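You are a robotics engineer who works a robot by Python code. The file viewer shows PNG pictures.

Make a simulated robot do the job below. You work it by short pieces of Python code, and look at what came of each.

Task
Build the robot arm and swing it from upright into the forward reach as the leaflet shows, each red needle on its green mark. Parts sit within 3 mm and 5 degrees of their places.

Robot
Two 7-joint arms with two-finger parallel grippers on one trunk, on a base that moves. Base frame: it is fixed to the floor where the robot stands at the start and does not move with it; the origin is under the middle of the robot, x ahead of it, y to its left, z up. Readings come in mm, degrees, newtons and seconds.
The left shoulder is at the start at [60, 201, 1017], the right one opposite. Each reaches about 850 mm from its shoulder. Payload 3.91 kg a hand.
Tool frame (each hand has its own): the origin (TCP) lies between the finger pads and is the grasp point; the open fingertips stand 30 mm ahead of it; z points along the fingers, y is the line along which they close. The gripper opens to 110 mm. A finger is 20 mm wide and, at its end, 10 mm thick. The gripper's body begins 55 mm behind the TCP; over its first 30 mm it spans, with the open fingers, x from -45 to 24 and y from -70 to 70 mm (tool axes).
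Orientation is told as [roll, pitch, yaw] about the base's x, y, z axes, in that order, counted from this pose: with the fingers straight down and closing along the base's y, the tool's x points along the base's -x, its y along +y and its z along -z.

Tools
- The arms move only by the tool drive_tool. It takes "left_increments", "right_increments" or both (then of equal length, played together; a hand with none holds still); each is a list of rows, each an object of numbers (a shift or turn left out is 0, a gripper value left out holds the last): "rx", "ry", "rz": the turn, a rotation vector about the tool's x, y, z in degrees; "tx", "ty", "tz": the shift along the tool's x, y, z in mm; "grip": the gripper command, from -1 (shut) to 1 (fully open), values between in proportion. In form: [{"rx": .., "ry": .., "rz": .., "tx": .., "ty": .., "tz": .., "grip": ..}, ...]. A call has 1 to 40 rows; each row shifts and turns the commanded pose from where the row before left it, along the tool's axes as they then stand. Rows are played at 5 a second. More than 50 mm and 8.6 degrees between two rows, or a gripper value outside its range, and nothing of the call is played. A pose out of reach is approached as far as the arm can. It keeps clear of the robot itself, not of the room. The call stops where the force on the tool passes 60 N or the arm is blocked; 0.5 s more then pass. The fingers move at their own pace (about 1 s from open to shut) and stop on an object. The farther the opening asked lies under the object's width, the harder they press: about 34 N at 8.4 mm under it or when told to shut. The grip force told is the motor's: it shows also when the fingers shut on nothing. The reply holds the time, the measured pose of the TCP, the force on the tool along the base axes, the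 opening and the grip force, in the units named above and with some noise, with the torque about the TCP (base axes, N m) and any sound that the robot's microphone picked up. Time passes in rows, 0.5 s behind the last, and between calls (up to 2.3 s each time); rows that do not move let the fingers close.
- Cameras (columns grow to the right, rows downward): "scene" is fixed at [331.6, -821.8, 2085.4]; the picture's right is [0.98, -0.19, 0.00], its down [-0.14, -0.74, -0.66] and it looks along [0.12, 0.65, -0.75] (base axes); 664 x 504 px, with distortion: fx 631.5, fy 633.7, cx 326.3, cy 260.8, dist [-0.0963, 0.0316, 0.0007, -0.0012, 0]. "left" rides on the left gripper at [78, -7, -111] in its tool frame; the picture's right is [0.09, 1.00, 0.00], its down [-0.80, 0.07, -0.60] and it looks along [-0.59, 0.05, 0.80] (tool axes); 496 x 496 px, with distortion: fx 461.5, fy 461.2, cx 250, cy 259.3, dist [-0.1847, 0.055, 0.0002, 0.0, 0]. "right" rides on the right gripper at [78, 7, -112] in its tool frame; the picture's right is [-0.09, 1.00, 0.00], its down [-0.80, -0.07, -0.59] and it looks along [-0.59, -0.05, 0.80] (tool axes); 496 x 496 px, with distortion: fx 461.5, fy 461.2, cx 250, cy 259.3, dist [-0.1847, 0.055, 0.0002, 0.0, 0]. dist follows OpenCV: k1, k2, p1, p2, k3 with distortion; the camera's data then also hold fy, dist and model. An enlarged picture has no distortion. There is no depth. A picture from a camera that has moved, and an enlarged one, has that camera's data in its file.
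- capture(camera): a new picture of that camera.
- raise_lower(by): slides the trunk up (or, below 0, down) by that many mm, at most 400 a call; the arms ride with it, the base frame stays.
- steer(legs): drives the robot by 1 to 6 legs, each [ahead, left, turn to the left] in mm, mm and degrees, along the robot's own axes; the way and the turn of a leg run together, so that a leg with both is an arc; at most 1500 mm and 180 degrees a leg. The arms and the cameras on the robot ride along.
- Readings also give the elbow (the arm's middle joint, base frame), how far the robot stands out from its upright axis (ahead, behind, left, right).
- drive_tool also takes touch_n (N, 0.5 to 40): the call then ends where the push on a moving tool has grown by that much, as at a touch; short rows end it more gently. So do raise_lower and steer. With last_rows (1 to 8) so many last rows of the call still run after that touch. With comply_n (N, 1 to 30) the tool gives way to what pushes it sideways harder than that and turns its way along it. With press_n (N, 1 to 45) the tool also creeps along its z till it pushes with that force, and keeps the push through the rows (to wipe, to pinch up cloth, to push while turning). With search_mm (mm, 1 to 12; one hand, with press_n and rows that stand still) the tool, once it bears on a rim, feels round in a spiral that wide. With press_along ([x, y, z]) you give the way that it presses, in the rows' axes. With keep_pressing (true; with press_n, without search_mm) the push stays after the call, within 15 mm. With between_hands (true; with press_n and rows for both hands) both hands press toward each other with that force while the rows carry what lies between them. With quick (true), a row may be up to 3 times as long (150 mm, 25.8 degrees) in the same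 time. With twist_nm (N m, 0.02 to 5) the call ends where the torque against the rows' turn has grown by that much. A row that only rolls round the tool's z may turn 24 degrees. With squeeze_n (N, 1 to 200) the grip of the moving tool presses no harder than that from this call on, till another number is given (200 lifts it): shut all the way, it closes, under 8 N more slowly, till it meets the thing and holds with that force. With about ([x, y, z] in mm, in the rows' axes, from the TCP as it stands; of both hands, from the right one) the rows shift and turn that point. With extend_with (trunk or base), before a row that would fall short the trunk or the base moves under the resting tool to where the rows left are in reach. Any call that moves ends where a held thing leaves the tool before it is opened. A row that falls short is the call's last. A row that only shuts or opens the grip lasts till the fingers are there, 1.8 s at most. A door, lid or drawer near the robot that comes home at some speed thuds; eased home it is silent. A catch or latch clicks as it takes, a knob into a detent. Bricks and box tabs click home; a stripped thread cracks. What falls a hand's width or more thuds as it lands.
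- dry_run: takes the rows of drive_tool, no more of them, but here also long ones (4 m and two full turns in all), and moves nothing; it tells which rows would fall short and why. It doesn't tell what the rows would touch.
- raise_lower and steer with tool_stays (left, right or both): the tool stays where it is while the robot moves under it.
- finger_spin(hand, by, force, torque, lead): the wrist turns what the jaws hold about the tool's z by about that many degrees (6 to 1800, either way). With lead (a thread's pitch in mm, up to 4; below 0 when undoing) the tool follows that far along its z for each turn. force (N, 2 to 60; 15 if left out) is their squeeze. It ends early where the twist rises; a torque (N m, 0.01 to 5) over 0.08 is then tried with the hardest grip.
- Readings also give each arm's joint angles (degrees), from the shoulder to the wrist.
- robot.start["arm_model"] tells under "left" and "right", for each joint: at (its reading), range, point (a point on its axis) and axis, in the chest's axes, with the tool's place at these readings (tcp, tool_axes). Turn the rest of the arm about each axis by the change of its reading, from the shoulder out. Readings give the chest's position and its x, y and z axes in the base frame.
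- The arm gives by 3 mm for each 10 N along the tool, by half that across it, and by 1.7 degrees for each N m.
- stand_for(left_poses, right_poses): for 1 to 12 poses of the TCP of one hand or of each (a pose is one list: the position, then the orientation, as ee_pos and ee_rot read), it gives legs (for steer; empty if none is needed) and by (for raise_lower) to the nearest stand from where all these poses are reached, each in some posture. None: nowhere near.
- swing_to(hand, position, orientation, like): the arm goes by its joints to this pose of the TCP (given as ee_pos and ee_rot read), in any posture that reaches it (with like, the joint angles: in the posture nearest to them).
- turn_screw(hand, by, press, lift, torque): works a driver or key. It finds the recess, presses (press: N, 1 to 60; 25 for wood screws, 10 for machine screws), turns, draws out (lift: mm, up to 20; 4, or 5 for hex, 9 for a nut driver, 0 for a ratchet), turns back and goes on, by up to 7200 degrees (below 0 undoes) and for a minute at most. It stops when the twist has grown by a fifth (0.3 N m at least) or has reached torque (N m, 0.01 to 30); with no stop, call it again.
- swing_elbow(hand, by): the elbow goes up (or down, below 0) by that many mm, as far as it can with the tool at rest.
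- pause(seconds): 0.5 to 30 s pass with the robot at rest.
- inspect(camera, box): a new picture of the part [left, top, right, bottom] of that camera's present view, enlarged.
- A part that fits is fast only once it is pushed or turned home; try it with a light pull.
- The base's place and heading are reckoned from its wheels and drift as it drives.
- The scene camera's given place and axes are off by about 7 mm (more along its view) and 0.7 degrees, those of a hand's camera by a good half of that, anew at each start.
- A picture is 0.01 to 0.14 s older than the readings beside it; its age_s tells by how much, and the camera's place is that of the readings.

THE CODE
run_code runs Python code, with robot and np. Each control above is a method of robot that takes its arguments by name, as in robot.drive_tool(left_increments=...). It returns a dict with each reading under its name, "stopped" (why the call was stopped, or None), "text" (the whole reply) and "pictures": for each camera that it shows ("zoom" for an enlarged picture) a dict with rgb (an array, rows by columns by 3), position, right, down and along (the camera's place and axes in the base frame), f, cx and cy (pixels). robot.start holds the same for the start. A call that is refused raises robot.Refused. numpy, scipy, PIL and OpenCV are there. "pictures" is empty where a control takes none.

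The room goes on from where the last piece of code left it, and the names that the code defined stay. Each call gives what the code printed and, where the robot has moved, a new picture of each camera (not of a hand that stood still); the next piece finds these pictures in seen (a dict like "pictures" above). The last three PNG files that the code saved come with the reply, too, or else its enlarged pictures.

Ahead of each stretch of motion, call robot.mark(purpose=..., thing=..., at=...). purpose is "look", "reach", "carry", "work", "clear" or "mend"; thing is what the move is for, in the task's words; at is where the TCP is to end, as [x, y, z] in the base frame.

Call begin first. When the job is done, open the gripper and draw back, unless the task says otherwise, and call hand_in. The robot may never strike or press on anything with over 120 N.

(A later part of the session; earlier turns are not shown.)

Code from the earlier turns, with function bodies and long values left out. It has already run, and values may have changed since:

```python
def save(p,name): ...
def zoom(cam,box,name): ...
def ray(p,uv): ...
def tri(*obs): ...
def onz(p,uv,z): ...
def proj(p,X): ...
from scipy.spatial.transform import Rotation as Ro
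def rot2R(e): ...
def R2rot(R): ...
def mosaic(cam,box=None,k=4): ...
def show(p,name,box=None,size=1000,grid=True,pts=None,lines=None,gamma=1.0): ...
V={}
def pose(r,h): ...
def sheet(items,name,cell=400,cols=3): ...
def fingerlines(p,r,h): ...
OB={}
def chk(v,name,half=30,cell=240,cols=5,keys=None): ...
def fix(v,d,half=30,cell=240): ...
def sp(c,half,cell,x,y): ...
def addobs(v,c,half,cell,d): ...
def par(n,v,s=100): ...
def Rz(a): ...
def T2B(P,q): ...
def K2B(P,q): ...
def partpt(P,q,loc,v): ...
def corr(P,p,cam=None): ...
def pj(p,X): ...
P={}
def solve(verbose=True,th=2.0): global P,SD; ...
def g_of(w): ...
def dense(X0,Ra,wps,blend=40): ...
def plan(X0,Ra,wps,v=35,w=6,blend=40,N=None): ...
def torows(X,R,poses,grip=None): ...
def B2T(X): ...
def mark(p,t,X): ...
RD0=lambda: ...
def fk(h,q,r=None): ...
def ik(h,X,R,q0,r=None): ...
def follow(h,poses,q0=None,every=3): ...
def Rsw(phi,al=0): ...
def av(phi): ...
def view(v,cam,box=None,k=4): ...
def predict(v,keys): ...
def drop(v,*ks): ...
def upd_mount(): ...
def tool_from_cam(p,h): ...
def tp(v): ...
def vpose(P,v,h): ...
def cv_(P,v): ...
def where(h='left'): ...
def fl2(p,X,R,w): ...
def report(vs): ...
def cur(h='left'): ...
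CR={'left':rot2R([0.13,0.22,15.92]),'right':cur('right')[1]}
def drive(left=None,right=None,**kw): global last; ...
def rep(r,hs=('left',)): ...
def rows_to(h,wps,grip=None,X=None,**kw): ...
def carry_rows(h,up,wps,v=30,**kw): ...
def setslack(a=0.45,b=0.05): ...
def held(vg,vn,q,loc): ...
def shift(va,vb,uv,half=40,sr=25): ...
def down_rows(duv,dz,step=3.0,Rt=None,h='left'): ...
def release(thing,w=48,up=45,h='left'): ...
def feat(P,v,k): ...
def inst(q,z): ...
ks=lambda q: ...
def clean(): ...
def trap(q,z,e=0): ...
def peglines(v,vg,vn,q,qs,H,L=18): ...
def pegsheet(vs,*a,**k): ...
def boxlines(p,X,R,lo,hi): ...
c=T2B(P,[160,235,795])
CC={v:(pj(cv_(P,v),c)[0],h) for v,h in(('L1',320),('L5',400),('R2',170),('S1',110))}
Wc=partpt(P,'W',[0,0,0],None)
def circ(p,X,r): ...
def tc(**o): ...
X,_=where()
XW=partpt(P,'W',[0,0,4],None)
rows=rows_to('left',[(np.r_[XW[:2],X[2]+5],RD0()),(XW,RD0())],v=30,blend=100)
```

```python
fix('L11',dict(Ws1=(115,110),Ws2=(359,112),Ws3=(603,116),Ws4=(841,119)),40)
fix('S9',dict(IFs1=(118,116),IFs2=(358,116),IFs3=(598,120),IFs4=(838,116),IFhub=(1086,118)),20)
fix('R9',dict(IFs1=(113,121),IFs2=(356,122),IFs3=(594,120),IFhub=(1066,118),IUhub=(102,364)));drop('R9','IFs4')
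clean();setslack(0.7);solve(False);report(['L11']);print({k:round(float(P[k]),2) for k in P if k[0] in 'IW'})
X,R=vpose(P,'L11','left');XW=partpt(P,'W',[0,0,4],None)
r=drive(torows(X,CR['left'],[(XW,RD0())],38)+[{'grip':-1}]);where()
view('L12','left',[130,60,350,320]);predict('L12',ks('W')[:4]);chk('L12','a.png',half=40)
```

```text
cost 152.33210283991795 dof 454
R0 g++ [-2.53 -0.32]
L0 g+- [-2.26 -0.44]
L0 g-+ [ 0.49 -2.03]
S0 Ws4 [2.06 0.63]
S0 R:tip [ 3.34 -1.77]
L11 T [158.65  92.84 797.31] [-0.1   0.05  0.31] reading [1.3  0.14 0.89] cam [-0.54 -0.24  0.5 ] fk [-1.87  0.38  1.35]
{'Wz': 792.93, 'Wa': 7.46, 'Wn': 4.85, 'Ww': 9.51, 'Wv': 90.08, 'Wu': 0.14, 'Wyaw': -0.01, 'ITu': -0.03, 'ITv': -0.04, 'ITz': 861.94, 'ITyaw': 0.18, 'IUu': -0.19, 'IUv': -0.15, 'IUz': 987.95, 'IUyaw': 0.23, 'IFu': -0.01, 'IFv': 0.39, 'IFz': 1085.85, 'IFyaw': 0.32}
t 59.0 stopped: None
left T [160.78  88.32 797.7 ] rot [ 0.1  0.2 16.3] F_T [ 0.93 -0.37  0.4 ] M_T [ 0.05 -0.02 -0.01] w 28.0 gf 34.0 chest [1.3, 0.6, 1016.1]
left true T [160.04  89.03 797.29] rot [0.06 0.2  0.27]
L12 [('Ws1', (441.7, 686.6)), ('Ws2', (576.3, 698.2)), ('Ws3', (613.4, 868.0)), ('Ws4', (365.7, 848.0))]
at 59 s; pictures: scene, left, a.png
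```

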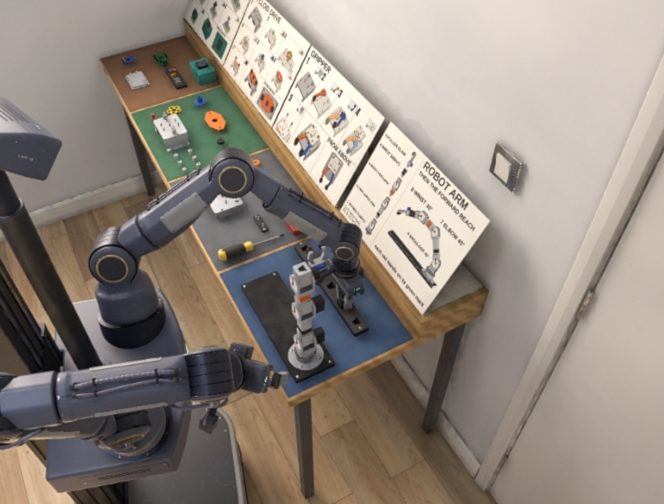

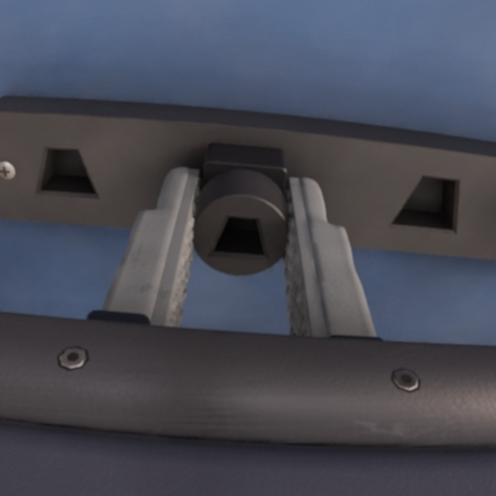

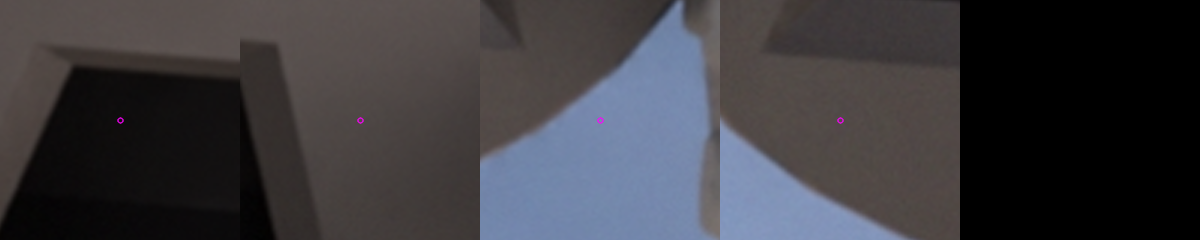

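```python
fix('L12',dict(Ws1=(35,41),Ws2=(278,43),Ws3=(526,50),Ws4=(760,52)),40)
mark('carry','wrist servo',T2B(P,[0,0,1123]))
Rg=cur()[1]
rows=carry_rows('left',366,[(T2B(P,[0,0.5,1167]),Rg),(T2B(P,[0,0.5,1143]),Rg)],blend=95)
t_=robot.dry_run(left_increments=rows)['text'];print(t_,len(rows))
assert 'every row' in t_
r=drive(rows);where()
view('L13','left',[130,0,364,340]);view('S10','scene',[255,245,365,329],k=6);view('R10','right',[200,160,300,345],k=5)
predict('L13',['p2','f4','IThub','IUhub','IFhub','IFs1','IFs2']);chk('L13','a.png')
predict('R10',['IFs1','IFs2','IFhub','IUhub']);chk('R10','b.png')
```

```text
every row is in reach 22
t 63.8 stopped: None
left T [   2.38    0.85 1142.7 ] rot [ 0.1  0.3 16.3] F_T [-0.58 -1.29 -0.7 ] M_T [-0.04 -0.04  0.05] w 28.0 gf 33.7 chest [0.9, 0.4, 1015.9]
left true T [   1.87    0.4  1142.14] rot [0.05 0.29 0.29]
L13 [('p2', (339.2, 328.8)), ('f4', (656.7, 41.2)), ('IThub', (542.8, 78.5)), ('IUhub', (542.4, 192.8)), ('IFhub', (547.1, 368.9)), ('IFs1', (474.9, 636.0)), ('IFs2', (589.0, 646.3))]
R10 [('IFs1', (377.3, 812.2)), ('IFs2', (423.2, 817.5)), ('IFhub', (445.6, 590.3)), ('IUhub', (402.1, 83.4))]
at 64 s; pictures: scene, left, a.png, b.png
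```

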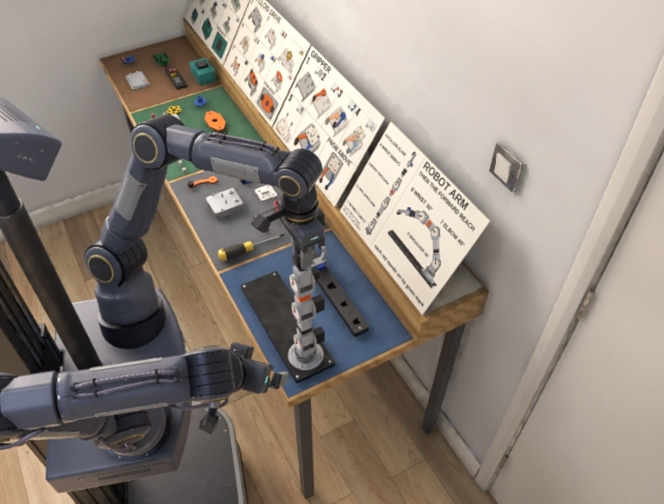

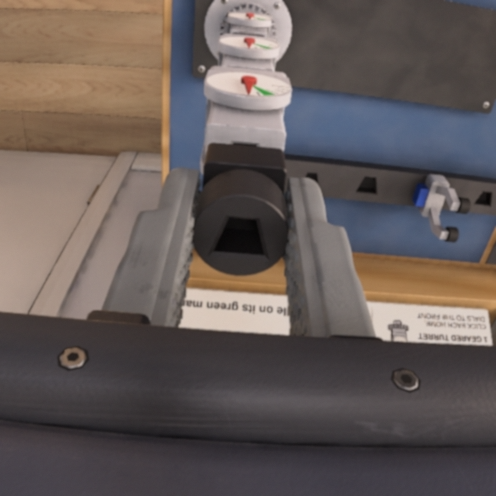

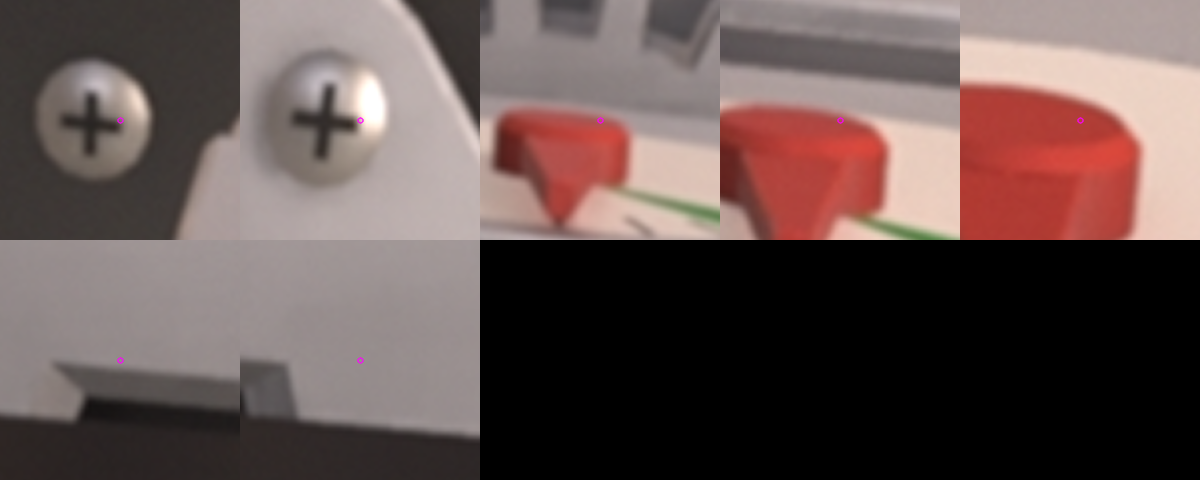

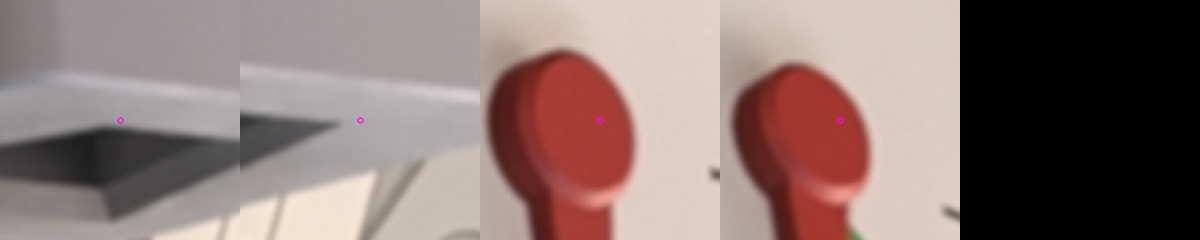

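```python
fix('L13',dict(p2=(91,124),f4=(324,122),IThub=(564,119),IUhub=(799,120),IFs1=(50,359),IFs2=(287,363)));drop('L13','IFhub')
fix('R10',dict(IFs1=(106,122),IFs2=(346,123),IFhub=(580,121),IUhub=(820,126)))
clean();setslack(0.7);solve(False,th=3);report(['L12','L13'])
print({k:round(float(P[k]),2) for k in P if k[0]=='I'})
for z in (0,-33,-45): print(z,B2T(held('L12','L13','W',[0,0,z])))
print('part rot',Rz(P['th']).T@Ro.from_matrix(vpose(P,'L13','left')[1]@vpose(P,'L12','left')[1].T).as_rotvec(degrees=True))
for loc in ([-7,5,0],[-7,-5,0],[7,9,0],[7,-9,0],[-16,13,-17],[-16,-13,-17]):
    print(loc,shift('L12','L13',pj(cv_(P,'L12'),partpt(P,'W',loc,None))[0],30,12))
pegsheet(['R10','S10'],'L12','L13','W','F',33,L=12)
```

```text
cost 161.4434258085152 dof 482
S0 R:tip [ 3.42 -1.8 ]
L12 T [160.68  90.09 797.56] [0.07 0.2  0.25] reading [ 0.62 -1.58  0.14] cam [-1.07 -2.42 -0.27] fk [-1.43 -0.3   0.71]
L13 T [   1.76    0.45 1142.14] [0.07 0.31 0.27] reading [0.52 0.64 0.56] cam [ 0.47 -1.46  0.42] fk [-1.5   0.02  0.43]
{'ITu': -0.03, 'ITv': -0.03, 'ITz': 861.96, 'ITyaw': 0.14, 'IUu': -0.12, 'IUv': -0.04, 'IUz': 987.88, 'IUyaw': 0.15, 'IFu': 0.01, 'IFv': 0.38, 'IFz': 1085.88, 'IFyaw': 0.26}
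0 [   1.21    0.41 1137.5 ]
-33 [   1.15    0.41 1104.5 ]
-45 [   1.13    0.41 1092.5 ]
part rot [-0.    0.11  0.02]
[-7, 5, 0] (array([0.6, 0.2]), 0.95)
[-7, -5, 0] (array([0.4, 0.4]), 0.95)
[7, 9, 0] (array([ 0.4, -0.4]), 0.94)
[7, -9, 0] (array([ 0.6, -0.2]), 0.88)
[-16, 13, -17] (array([0.4, 0.6]), 0.93)
[-16, -13, -17] (array([-12.4,   2.8]), 0.42)
at 64 s; pictures: a.png
```

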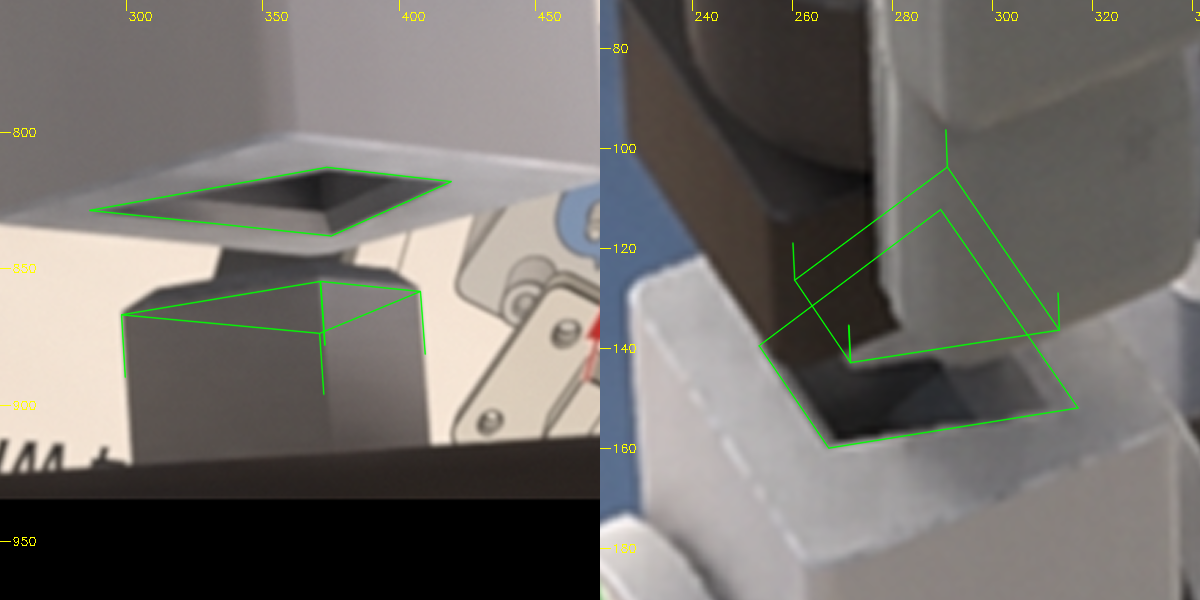

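```python
r=drive(down_rows((-1.1,-0.05),18.2),touch_n=5);X,_=where()
if X[2]<1126.5:
    mark('work','wrist servo',T2B(P,[0,0,1123.5]))
    r=drive([{'tz':0}]*5,press_n=20);where()
    if 'snap' in str(r.get('heard')):
        r=drive([{'tz':-2.85}]*4+[{'tz':0}]*2);where()
```

```text
t 65.4 stopped: None
left T [   0.5    -0.39 1125.  ] rot [ 0.1  0.3 16.3] F_T [0.47 0.91 1.  ] M_T [ 0.04 -0.05 -0.02] w 28.0 gf 34.2 chest [0.9, 0.4, 1015.9]
left true T [   0.05    0.17 1124.5 ] rot [0.16 0.26 0.25]
t 66.6 stopped: None | left_mean force: [0.73, 1.58, 15.38] | right_mean force: [0.2, -0.22, -0.24] | heard: snap
left T [  -0.46   -0.84 1124.3 ] rot [ 0.   0.  16.5] F_T [ 1.13  1.03 19.1 ] M_T [ 0.15  0.02 -0.01] w 28.0 gf 34.1 chest [0.4, -1.4, 1016.4]
left true T [  -0.65   -0.21 1123.7 ] rot [-0.07  0.03  0.38]
t 67.9 stopped: None | left_mean force: [-0.69, 1.03, -5.31] | right_mean force: [0.0, 0.24, -0.05]
left T [   0.52    0.02 1124.  ] rot [ 0.3  0.2 16.4] F_T [ 0.03  1.55 -7.  ] M_T [ 0.04 -0.02  0.  ] w 28.0 gf 34.0 chest [2.4, 0.1, 1015.7]
left true T [   0.84    0.21 1123.22] rot [0.2  0.29 0.36]
at 68 s; pictures: scene, left
```

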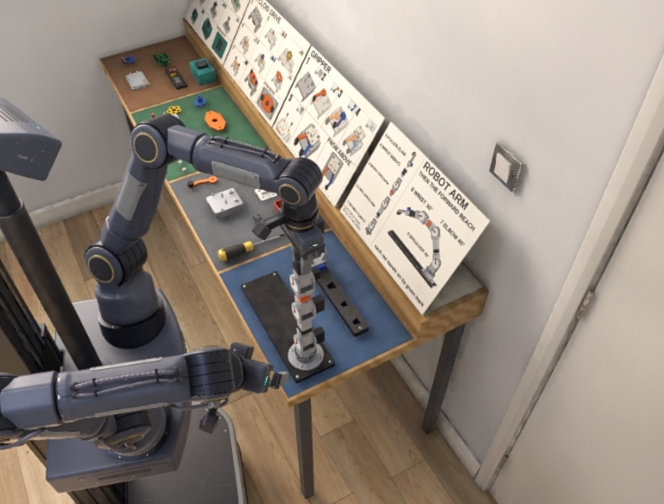

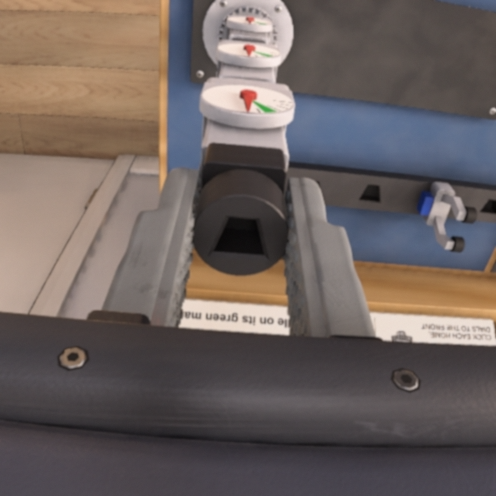

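```python
H1=np.array([0,0,826.]);H2=H1+126*av(45);H3=H2+98*av(90)
RC=rot2R([0,-50,P['th']]);zc=Rz(P['th']).T@RC[:,2]
TC=np.array([160+8,234.6,760+11.5])-29.5*zc;print(TC,zc)
X,R=cur()
TI=TC+[-160,-240,1119-760]
seq=[(X+[0,0,45],R),(T2B(P,[60,200,1150]),R),(T2B(P,TC-70*zc),RC),(T2B(P,TC),RC),(T2B(P,TC+[0,0,60]),RC),(T2B(P,TI+[40,130,50]),RC),(T2B(P,TI+[0,0,40]),RC),(T2B(P,TI),RC)]
q=None;Xa,Ra=X,R
for w in seq: q=follow('left',plan(Xa,Ra,[w]),q,every=99);Xa,Ra=w
print(robot.dry_run(left_increments=torows(X,R,seq))['text'])
qI=q
def follow2(h,Xa,Ra,wps,q):
    for w in wps:
        for Xp,Rp in plan(Xa,Ra,[w]): q,e=ik(h,Xp,Rp,q)
        p=fk(h,q)[2];print(np.round(q),round(e,1),'elbow',np.round(p[3]),'wrist',np.round(p[5]));Xa,Ra=w
    return q
for al in (30,15):
    print('al',al)
    def W(H,d,ph,back): R_=Rsw(ph,al);return (T2B(P,H+d*av(ph))-(18+back)*R_[:,2],R_)
    wps=[(T2B(P,TI-70*zc),RC),W(H1,65,0,55),W(H1,65,0,0),W(H1,65,45,0),W(H1,65,45,55),W(H2,26,45,55),W(H2,26,45,0),W(H2,26,90,0),W(H2,26,90,55),W(H3,26,90,55),W(H3,26,90,0),W(H3,26,120,0),W(H3,26,120,60)]
    follow2('left',T2B(P,TI),RC,wps,qI)
    print(robot.dry_run(left_increments=torows(X,R,wps))['text'])
```

```text
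[145.4  234.6  790.46] [ 0.77 -0.   -0.64]
0 [-32.  34.   7.  62. -19.  97.  54.] 0.0 elbow [ 220.  204. 1315.] wrist [ 465.   15. 1351.]
1 [-33.  34.   7.  57. -20. 101.  54.] 0.0 elbow [ 221.  200. 1314.] wrist [ 465.   15. 1373.]
0 [-32.  33.   7.  59. -20. 101.  53.] 0.0 elbow [ 217.  207. 1316.] wrist [ 465.   26. 1372.]
7 [-12.  18.   1.  71. -20.  96.  29.] 0.0 elbow [ 163.  289. 1326.] wrist [ 466.  223. 1355.]
0 [-12.  17.   1.  74. -20.  93.  29.] 0.0 elbow [ 158.  291. 1327.] wrist [ 462.  223. 1347.]
14 [  10.   38.    3.  129. -153.   47.  149.] 0.0 elbow [ 267.  326. 1253.] wrist [335. 222. 967.]
0 [  10.   39.    3.  128. -154.   47.  149.] 0.0 elbow [ 272.  327. 1248.] wrist [341. 223. 962.]
4 [  13.   48.    2.  117. -157.   44.  149.] 0.0 elbow [ 306.  331. 1208.] wrist [386. 237. 922.]
0 [  12.   46.    2.  117. -156.   43.  148.] 0.0 elbow [ 300.  330. 1217.] wrist [386. 237. 932.]
3 [   8.   38.    0.  119. -149.   37.  143.] 0.0 elbow [ 265.  320. 1257.] wrist [386. 237. 982.]
0 [   7.   36.    0.  120. -146.   37.  142.] 0.0 elbow [ 258.  317. 1265.] wrist [384. 233. 992.]
13 [-26.   2.  15. 102. -61.  66.  70.] 0.0 elbow [  73.  310. 1336.] wrist [ 302.   98. 1331.]
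0 [-27.   4.  16. 101. -62.  67.  71.] 0.0 elbow [  81.  307. 1337.] wrist [ 301.   86. 1330.]
5 [-39.  21.  20.  91. -67.  79.  85.] 0.0 elbow [ 155.  238. 1339.] wrist [ 299.  -38. 1321.]
0 [-38.  21.  20.  94. -68.  77.  88.] 0.0 elbow [ 157.  237. 1338.] wrist [ 299.  -38. 1301.]
1 [-38.  22.  19.  97. -69.  75.  91.] 0.0 elbow [ 160.  235. 1337.] wrist [ 299.  -38. 1281.]
every row is in reach
al 30
[-44.  19.  23.  94. -65.  85.  90.] 0.0 elbow [ 140.  239. 1343.] wrist [ 248.  -53. 1326.]
[-44.  47.  12. 124. -99.  74. 148.] 0.0 elbow [ 238.  117. 1292.] wrist [ 231.  -52. 1030.]
[ -39.   51.    8.  121. -107.   70.  148.] 0.0 elbow [ 266.  118. 1272.] wrist [ 277.  -39. 1002.]
[  17.   69.   44.  139. -164.   97.  172.] 0.3 elbow [ 363.  329. 1096.] wrist [242.  81. 951.]
[  15.   73.   48.  148. -160.  110.  172.] 0.0 elbow [ 372.  315. 1082.] wrist [191.  86. 970.]
[  34.   60.   76.  152. -143.   98.  158.] 29.6 elbow [ 304.  411. 1120.] wrist [ 200.  127. 1043.]
[  40.   65.   68.  149. -158.   92.  154.] 0.0 elbow [ 294.  436. 1083.] wrist [ 225.  140. 1012.]
[  90.  118.   83.  148. -164.   47.  121.] 55.9 elbow [ 60. 427. 765.] wrist [226. 235. 947.]
[ 114.  118.   67.  152. -164.   29.  111.] 50.2 elbow [-63. 402. 774.] wrist [172. 250. 914.]
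[ 129.  107.   69.  152. -164.   15.  119.] 7.3 elbow [-143.  404.  839.] wrist [139. 291. 911.]
[ 114.  118.   75.  149. -164.   30.  115.] 0.5 elbow [-59. 403. 774.] wrist [187. 273. 915.]
[ 125.  118.   65.  140. -164.    0.  134.] 35.9 elbow [-109.  377.  783.] wrist [183. 293. 854.]
[ 121.   99.   42.  143. -101.  -34.   64.] 0.0 elbow [-112.  452.  871.] wrist [135. 266. 831.]
left hand would fall short: row 6, 7, 8, 9, 10, 11, 12, 13 (row 6: joint 4, 7 at its end (1 is at the shoulder); short by 55.0 mm and 0.0 degrees; the last pose is in reach with the trunk moved by -50.0 mm; with extend_with the robot looks for a place from which the rows are in reach)
al 15
[-44.  19.  23.  94. -65.  85.  90.] 0.0 elbow [ 140.  239. 1343.] wrist [ 248.  -53. 1326.]
[ -50.   60.    8.  125. -106.   89.  163.] 0.0 elbow [ 249.   48. 1252.] wrist [205. -60. 963.]
[ -44.   61.    3.  121. -114.   84.  161.] 0.0 elbow [ 272.   63. 1241.] wrist [256. -45. 949.]
[  10.   78.   42.  133. -164.  115.  172.] 16.4 elbow [ 386.  278. 1064.] wrist [241.  38. 928.]
[  11.   76.   43.  141. -164.  115.  172.] 48.3 elbow [ 382.  289. 1072.] wrist [213.  60. 945.]
[  18.   62.   54.  152. -153.  115.  172.] 34.0 elbow [ 344.  342. 1135.] wrist [ 188.  106. 1002.]
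[  18.   66.   47.  146. -162.  115.  172.] 0.4 elbow [ 353.  340. 1114.] wrist [215.  97. 975.]
[  45.   82.   83.  151. -164.  106.  172.] 98.0 elbow [298. 439. 977.] wrist [ 215.  142. 1028.]
[  38.   85.   83.  152. -164.  115.  172.] 107.4 elbow [325. 406. 972.] wrist [ 201.  126. 1029.]
[ 129.  118.   70.  152. -164.   25.  112.] 59.6 elbow [-127.  364.  788.] wrist [148. 280. 909.]
[ 111.  118.   83.  152. -164.   43.  120.] 56.1 elbow [-46. 408. 772.] wrist [180. 276. 942.]
[ 127.  118.   71.  148. -164.   18.  140.] 79.5 elbow [-119.  370.  786.] wrist [162. 290. 895.]
[ 129.  118.   70.  152. -164.   22.  140.] 80.7 elbow [-127.  364.  788.] wrist [148. 280. 909.]
left hand would fall short: row 4, 5, 6, 7, 8, 9, 10, 11, 12, 13 (row 4: joint 6, 7 at its end (1 is at the shoulder); short by 13.0 mm and 11.0 degrees; the last pose is in reach with the trunk moved by -300.0 mm; with extend_with the robot looks for a place from which the rows are in reach)
at 68 s; pictures: scene
```

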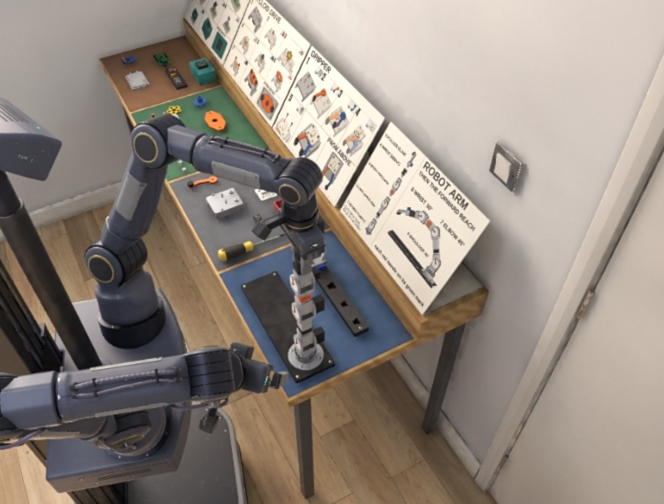

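```python
feat1=feat
def feat(P,v,k):
    if k[0]=='C':
        sg={'+':1,'-':-1};return partpt(P,'C',[sg[k[1]]*P['c'+k[2]],sg[k[3]]*P['cw'],0],v)
    return feat1(P,v,k)
for n,x,s in [('Cu',0,.2),('Cv',240,.2),('Cz',827.3,2),('Cyaw',0,1),('ci',14,2),('co',24,2),('cw',4,1)]: par(n,x,s);P[n]=x
addobs('L1',*CC['L1'],700,{'C-o-':(492,236),'C-i-':(463,331),'C-o+':(567,242),'C-i+':(537,338),'C+i-':(391,569),'C+o-':(368,648),'C+i+':(460,575),'C+o+':(436,654)})
addobs('L5',*CC['L5'],700,{'C-o-':(912,231),'C-i-':(932,332),'C+i-':(981,576),'C+o-':(996,654)})
clean();solve(False,th=3);print({k:round(float(P[k]),2) for k in P if k[0] in 'Cc'})
release('wrist servo',w=76,up=42);X,R=where()
RC=rot2R([0,0,P['th']-90]);XC=partpt(P,'C',[0,0,-25],None)
mark('reach','roller claw',XC)
Rmid=rot2R([0,0,P['th']-50])
rows=rows_to('left',[(np.r_[XC[:2],X[2]],Rmid),(XC+[0,0,90],RC),(XC,RC)],v=34,w=8,blend=140)
t_=robot.dry_run(left_increments=rows)['text'];print(t_,len(rows));assert 'every row' in t_
r=drive(rows);where()
inst('W',1118.9)
view('L14','left',[110,60,380,335]);view('S11','scene',[255,235,365,319],k=6);view('R11','right',[200,160,300,345],k=5)
CK=['C'+a+b+c for a in '-+' for b in 'oi' for c in '-+']
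predict('L14',CK);predict('S11',ks('IW')[:4]+['IFhub'])
show(V['L14'],'a.png',pts=list(OB['L14'].values()));chk('S11','b.png',half=20);show(V['R11'],'c.png',size=700)
```

```text
cost 169.04302590058893 dof 506
S0 R:tip [ 3.34 -1.77]
{'Cu': 0.22, 'Cv': 240.02, 'Cz': 827.49, 'Cyaw': 0.08, 'ci': 13.95, 'co': 24.09, 'cw': 4.05}
t 71.0 stopped: None
left T [  -0.07   -1.59 1168.1 ] rot [ 0.4  0.4 16.4] F_T [-0.23  0.28 -0.5 ] M_T [0.01 0.01 0.01] w 75.8 gf 0.0 chest [2.2, -0.1, 1015.9]
left true T [   0.81   -0.2  1167.17] rot [0.4  0.49 0.3 ]
every row is in reach 24
t 76.4 stopped: None
left T [160.81 239.75 803.5 ] rot [  0.   -0.2 -73.6] F_T [-0.2  1.1  0.8] M_T [-0.01  0.02  0.  ] w 75.8 gf 0.1 chest [1.3, 1.1, 1017.4]
left true T [160.05 240.72 803.12] rot [  0.05  -0.14 -89.77]
S11 [('IWs1', (266.0, 156.0)), ('IWs2', (253.3, 137.2)), ('IWs3', (285.9, 112.8)), ('IWs4', (311.2, 149.4)), ('IFhub', (224.8, 291.0))]
at 76 s; pictures: scene, left, a.png, b.png, c.png
```

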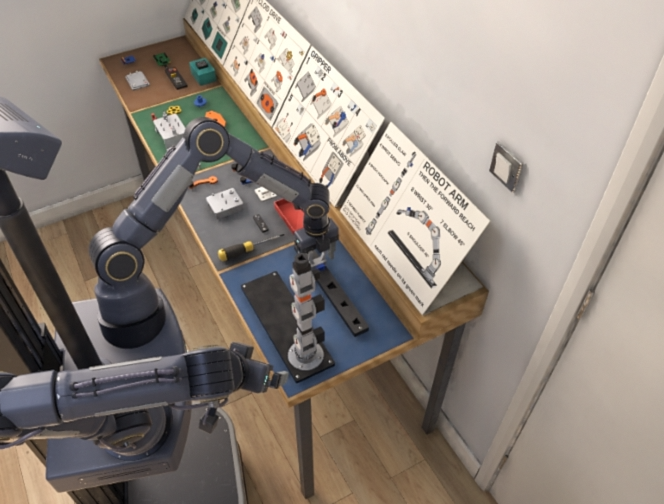

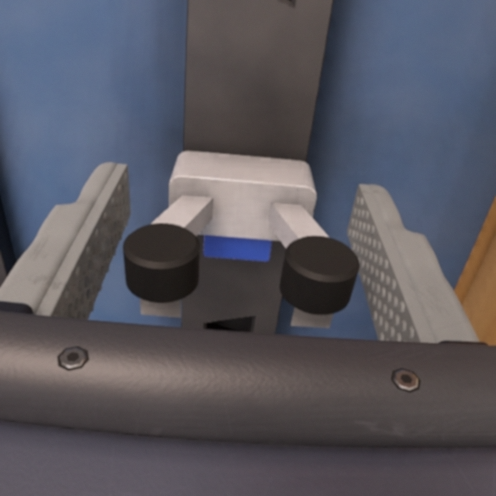

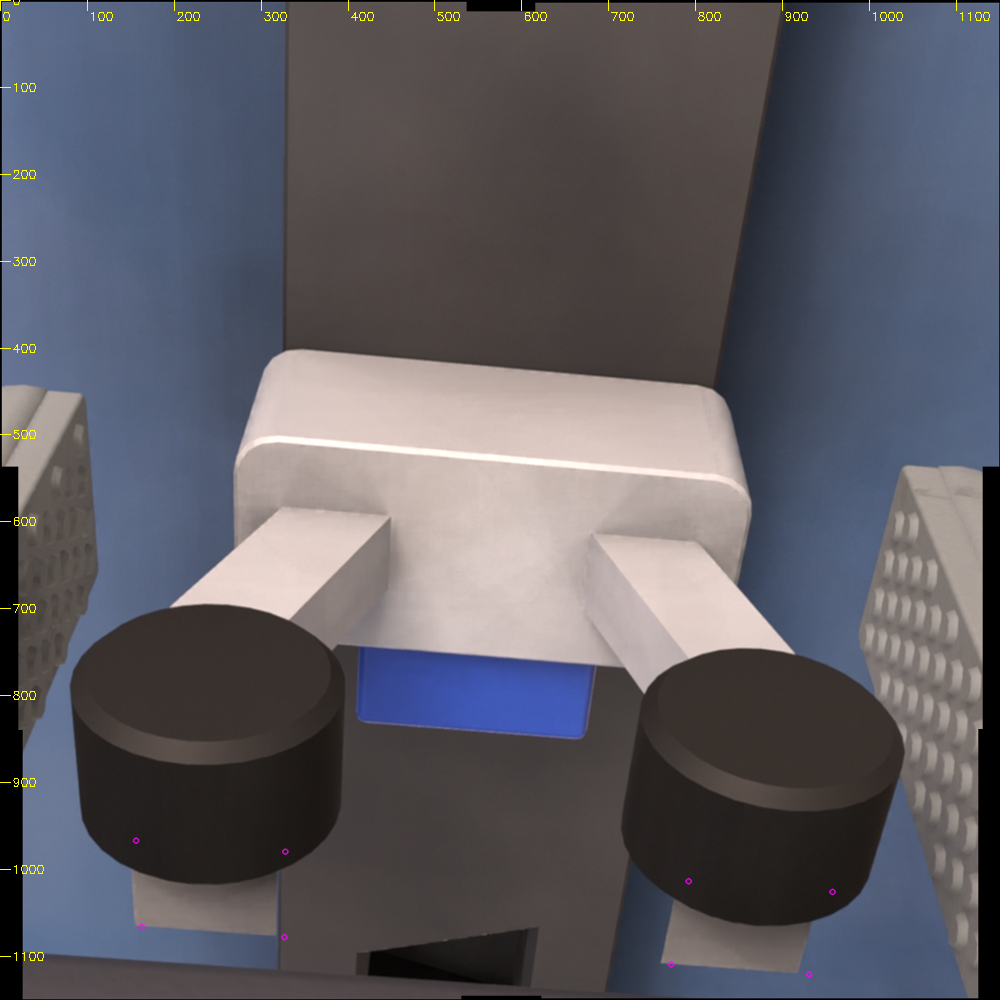

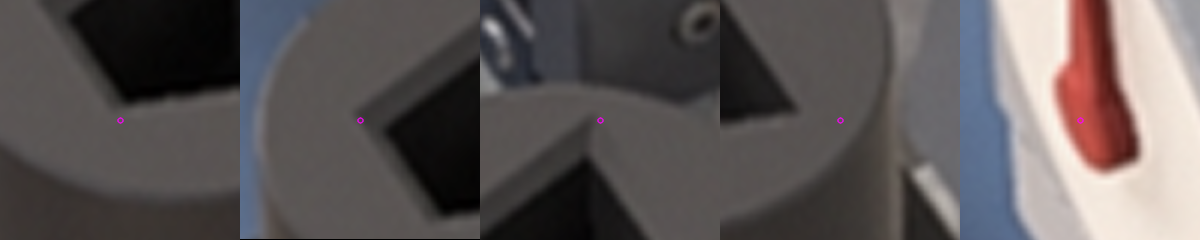

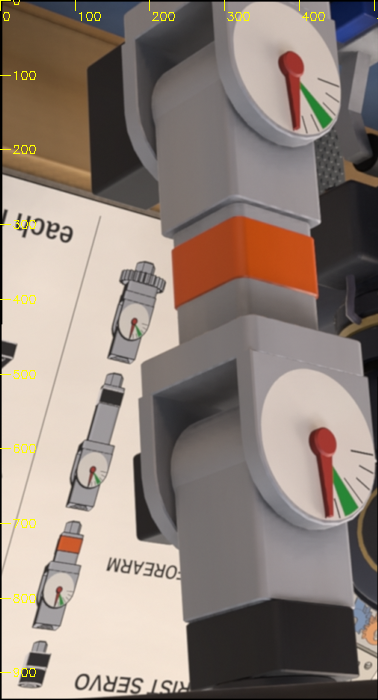

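```python
s=1.151
OB['L14']={'C-o-':(136*s,926*s),'C-i-':(276*s,936*s),'C+i-':(661*s,963*s),'C+o-':(798*s,973*s)}
print(V['L14']['rgb'].shape)
fix('S11',dict(IWs1=(115,112),IWs2=(354,113),IWs3=(594,115),IWs4=(832,110),IFhub=(1086,119)),20)
r=drive([{'ty':-0.4,'grip':g_of(64)},{'grip':-1}]);where()
view('L15','left',[110,60,380,335]);OB['L15']=dict(OB['L14']);chk('L15','a.png');chk('L14','b.png');show(V['L15'],'c.png')
```

```text
(1151, 1151, 3)
t 77.7 stopped: None
left T [160.45 239.95 803.7 ] rot [  0.   -0.2 -73.6] F_T [0.34 0.11 1.4 ] M_T [ 0.01 -0.03 -0.01] w 57.1 gf 33.6 chest [1.2, 1.0, 1017.4]
left true T [159.93 240.91 803.59] rot [  0.01  -0.16 -89.78]
L15 [('C-o-', (156.5, 1065.8)), ('C-i-', (317.7, 1077.3)), ('C+i-', (760.8, 1108.4)), ('C+o-', (918.5, 1119.9))]
L14 [('C-o-', (156.5, 1065.8)), ('C-i-', (317.7, 1077.3)), ('C+i-', (760.8, 1108.4)), ('C+o-', (918.5, 1119.9))]
at 78 s; pictures: scene, left, a.png, b.png, c.png
```

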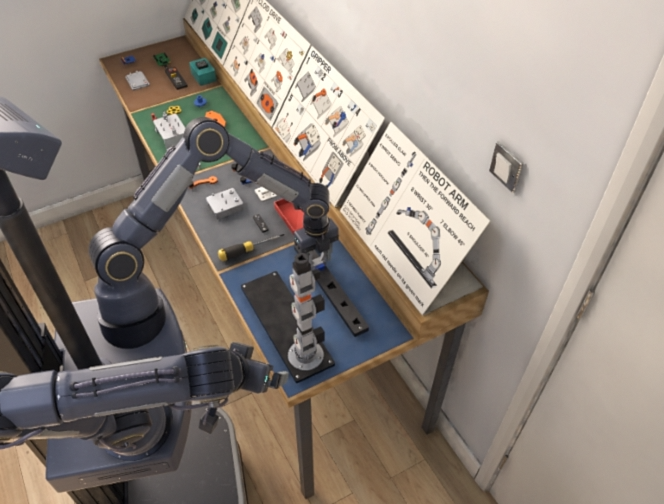

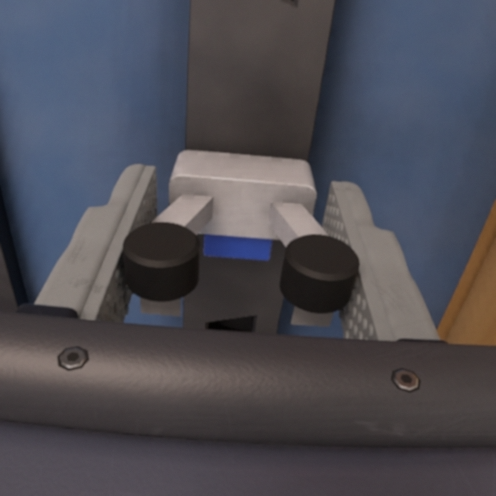

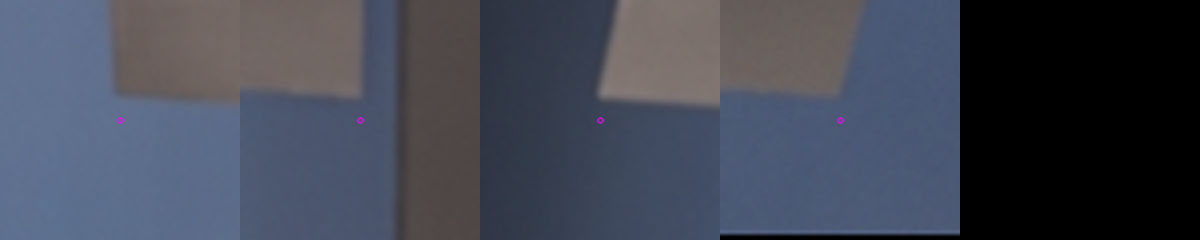

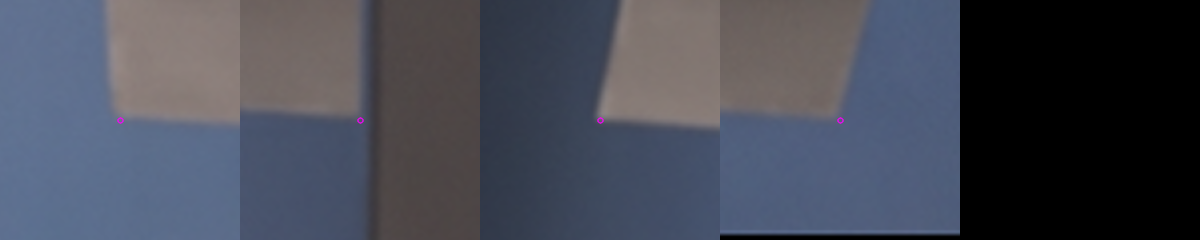

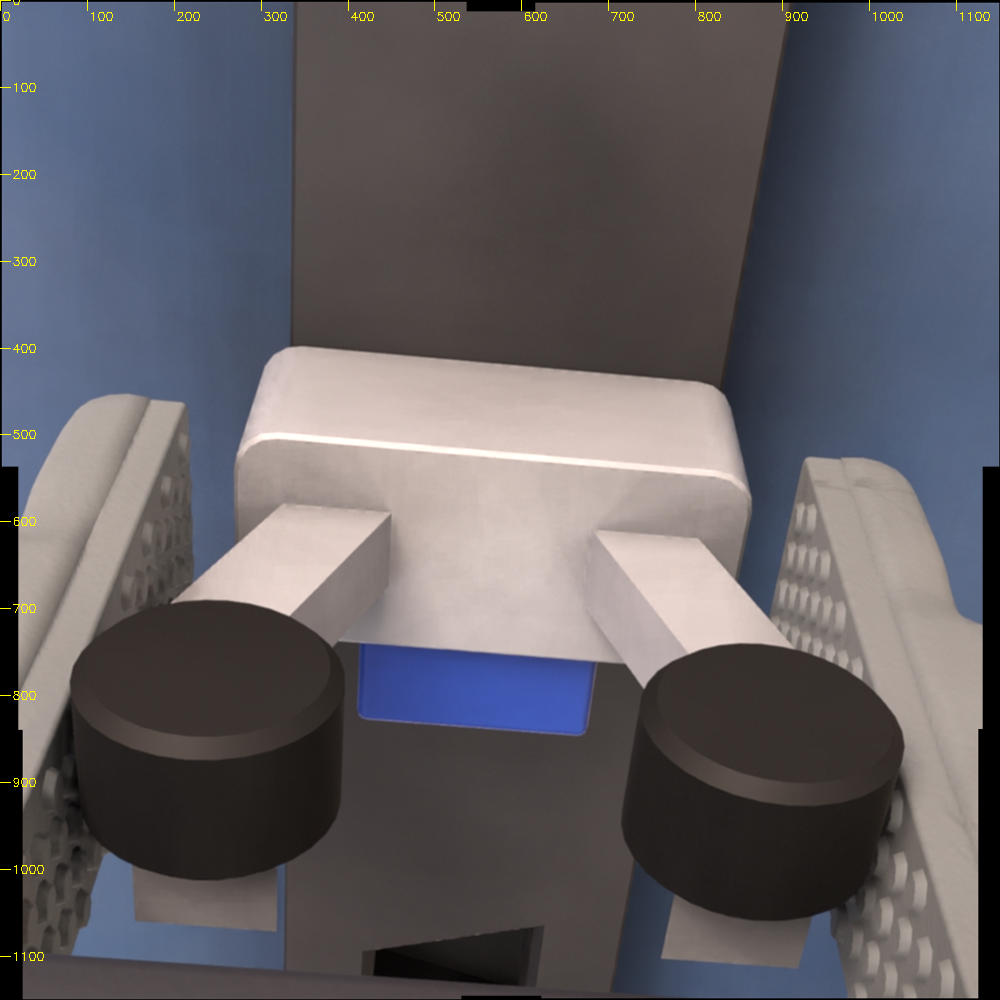

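```python
fix('L15',{'C-o-':(114,95),'C-i-':(361,98),'C+i-':(597,99),'C+o-':(838,97)})
fix('L14',{'C-o-':(113,116),'C-i-':(360,119),'C+i-':(595,120),'C+o-':(838,119)})
mark('carry','roller claw',T2B(P,[0,0,1162]))
Rg=cur()[1]
rows=carry_rows('left',330,[(T2B(P,[-0.5,1,1210]),Rg),(T2B(P,[-0.5,1,1184]),Rg)],blend=150,v=33)
t_=robot.dry_run(left_increments=rows)['text'];print(t_,len(rows))
assert 'every row' in t_
r=drive(rows);where()
view('L16','left',[110,0,380,335]);view('S12','scene',[255,235,365,319],k=6)
predict('L16',['f1','f2','f3','f4','p1','p2','IWs2','IWs3']);chk('L16','a.png');show(V['L16'],'b.png');show(V['S12'],'c.png',[130,0,430,300],size=800,gamma=0.7)
```

```text
every row is in reach 23
t 82.7 stopped: None
left T [  -2.13   -1.52 1185.2 ] rot [ -0.1  -0.2 -73.6] F_T [-0.1   0.03 -1.1 ] M_T [-0.03 -0.01  0.04] w 57.1 gf 34.6 chest [1.6, -0.8, 1016.8]
left true T [  -1.5    -1.59 1184.55] rot [ -0.15  -0.1  -89.73]
L16 [('f1', (519.3, 223.7)), ('f2', (715.8, 244.8)), ('f3', (742.4, 17.4)), ('f4', (532.7, -6.5)), ('p1', (446.4, 288.9)), ('p2', (774.8, 323.5)), ('IWs2', (536.3, 639.2)), ('IWs3', (693.4, 607.9))]
at 83 s; pictures: scene, left, a.png, b.png, c.png
```

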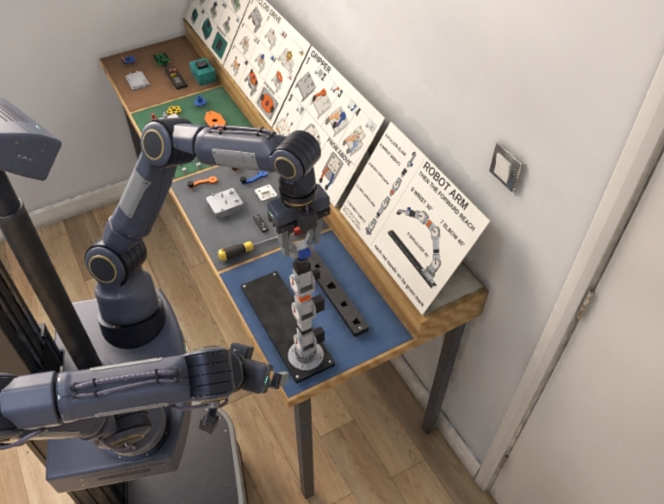

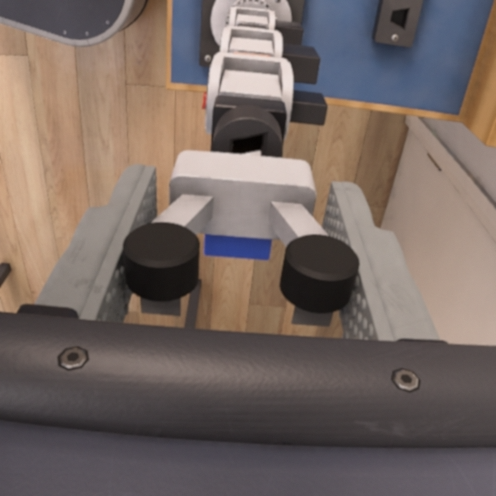

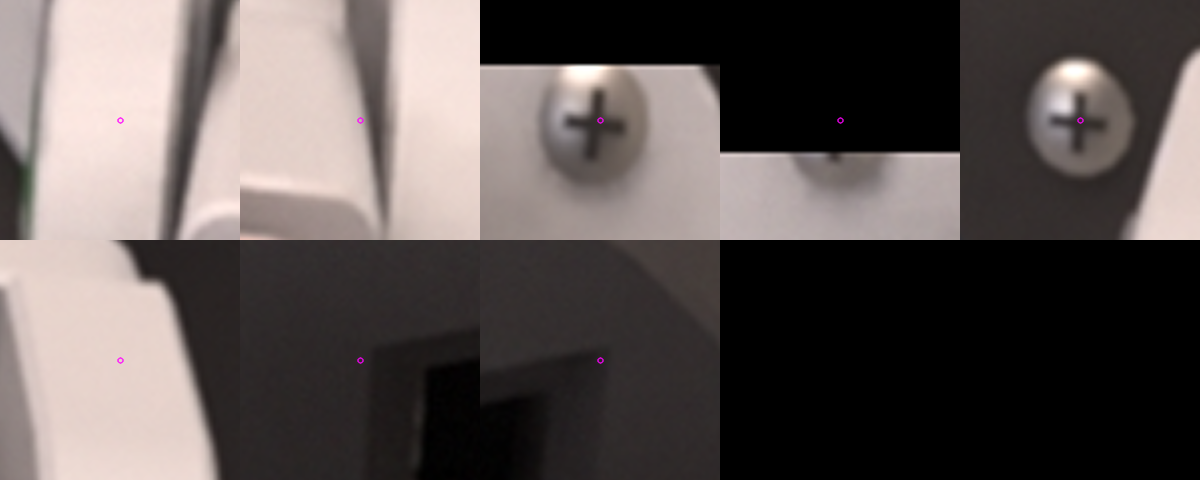

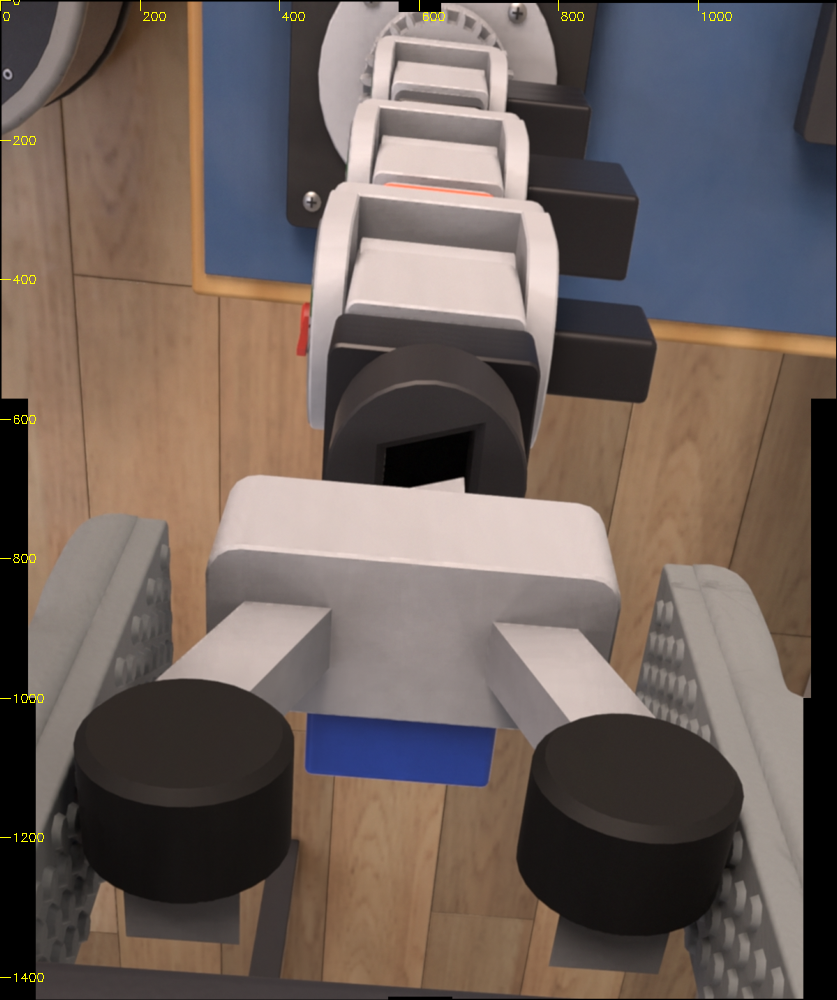

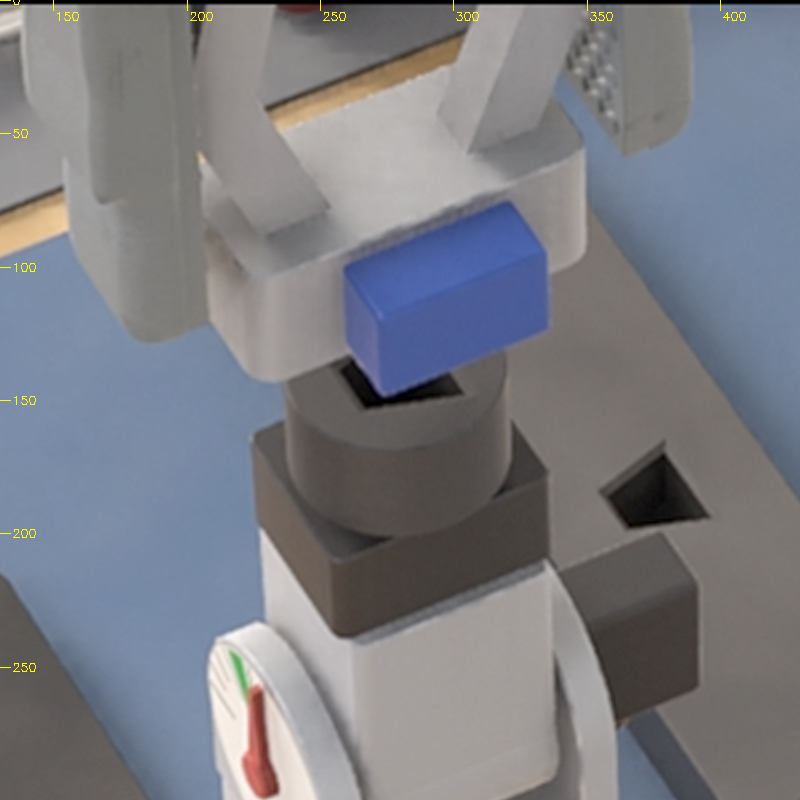

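```python
fix('L16',dict(f3=(595,124),p1=(1078,123),IWs2=(373,349),IWs3=(611,347)));drop('L16','f1','f2','f4','p2')
clean();setslack(0.7);solve(False,th=3);report(['L15','L16'])
print({k:round(float(P[k]),2) for k in P if k[0]=='I'})
for z in (0,-67.4,-79.4): print(z,B2T(held('L15','L16','C',[0,0,z])))
print('part rot',Rz(P['th']).T@Ro.from_matrix(vpose(P,'L16','left')[1]@vpose(P,'L15','left')[1].T).as_rotvec(degrees=True))
for uv in ((449,590),(685,612),(415,825),(672,845)):
    print(uv,shift('L15','L16',uv,25,12))
pegsheet(['L16','S12'],'L15','L16','C','W',67.4,L=12)
print(B2T(onz(cv_(P,'S12'),(130+385*3/8,397*3/8),held('L15','L16','C',[0,0,-67.4+2.7])[2])),'expected rel (-11.7,-21.7)')
```

```text
cost 173.5895821358505 dof 540
S0 R:tip [ 3.55 -1.93]
L15 T [160.32 240.98 803.4 ] [  0.01  -0.17 -89.76] reading [ 0.58 -0.83  0.3 ] cam [-0.7  -0.16 -0.56] fk [-1.44 -0.18  2.22]
L16 T [  -1.04   -1.13 1184.54] [ -0.12  -0.11 -89.72] reading [-0.76 -0.56  0.66] cam [ 0.55 -0.19 -0.35] fk [-1.17 -1.61  1.11]
{'ITu': 0.04, 'ITv': -0.01, 'ITz': 862.05, 'ITyaw': 0.14, 'IUu': 0.01, 'IUv': -0.01, 'IUz': 987.93, 'IUyaw': 0.16, 'IFu': 0.2, 'IFv': 0.42, 'IFz': 1085.93, 'IFyaw': 0.28, 'IWu': 0.09, 'IWv': 0.66, 'IWz': 1118.98, 'IWyaw': 0.15}
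0 [  -1.08   -2.13 1208.81]
-67.4 [  -1.25   -2.06 1141.41]
-79.4 [  -1.27   -2.04 1129.41]
part rot [0.06 0.14 0.04]
(449, 590) (array([ 0.4, -0.4]), 0.94)
(685, 612) (array([-0.6, -0.4]), 0.91)
(415, 825) (array([ 0.4, -2.6]), 0.81)
(672, 845) (array([-1.8, -2.4]), 0.76)
[ -12.64  -23.36 1144.11] expected rel (-11.7,-21.7)
at 83 s; pictures: a.png
```

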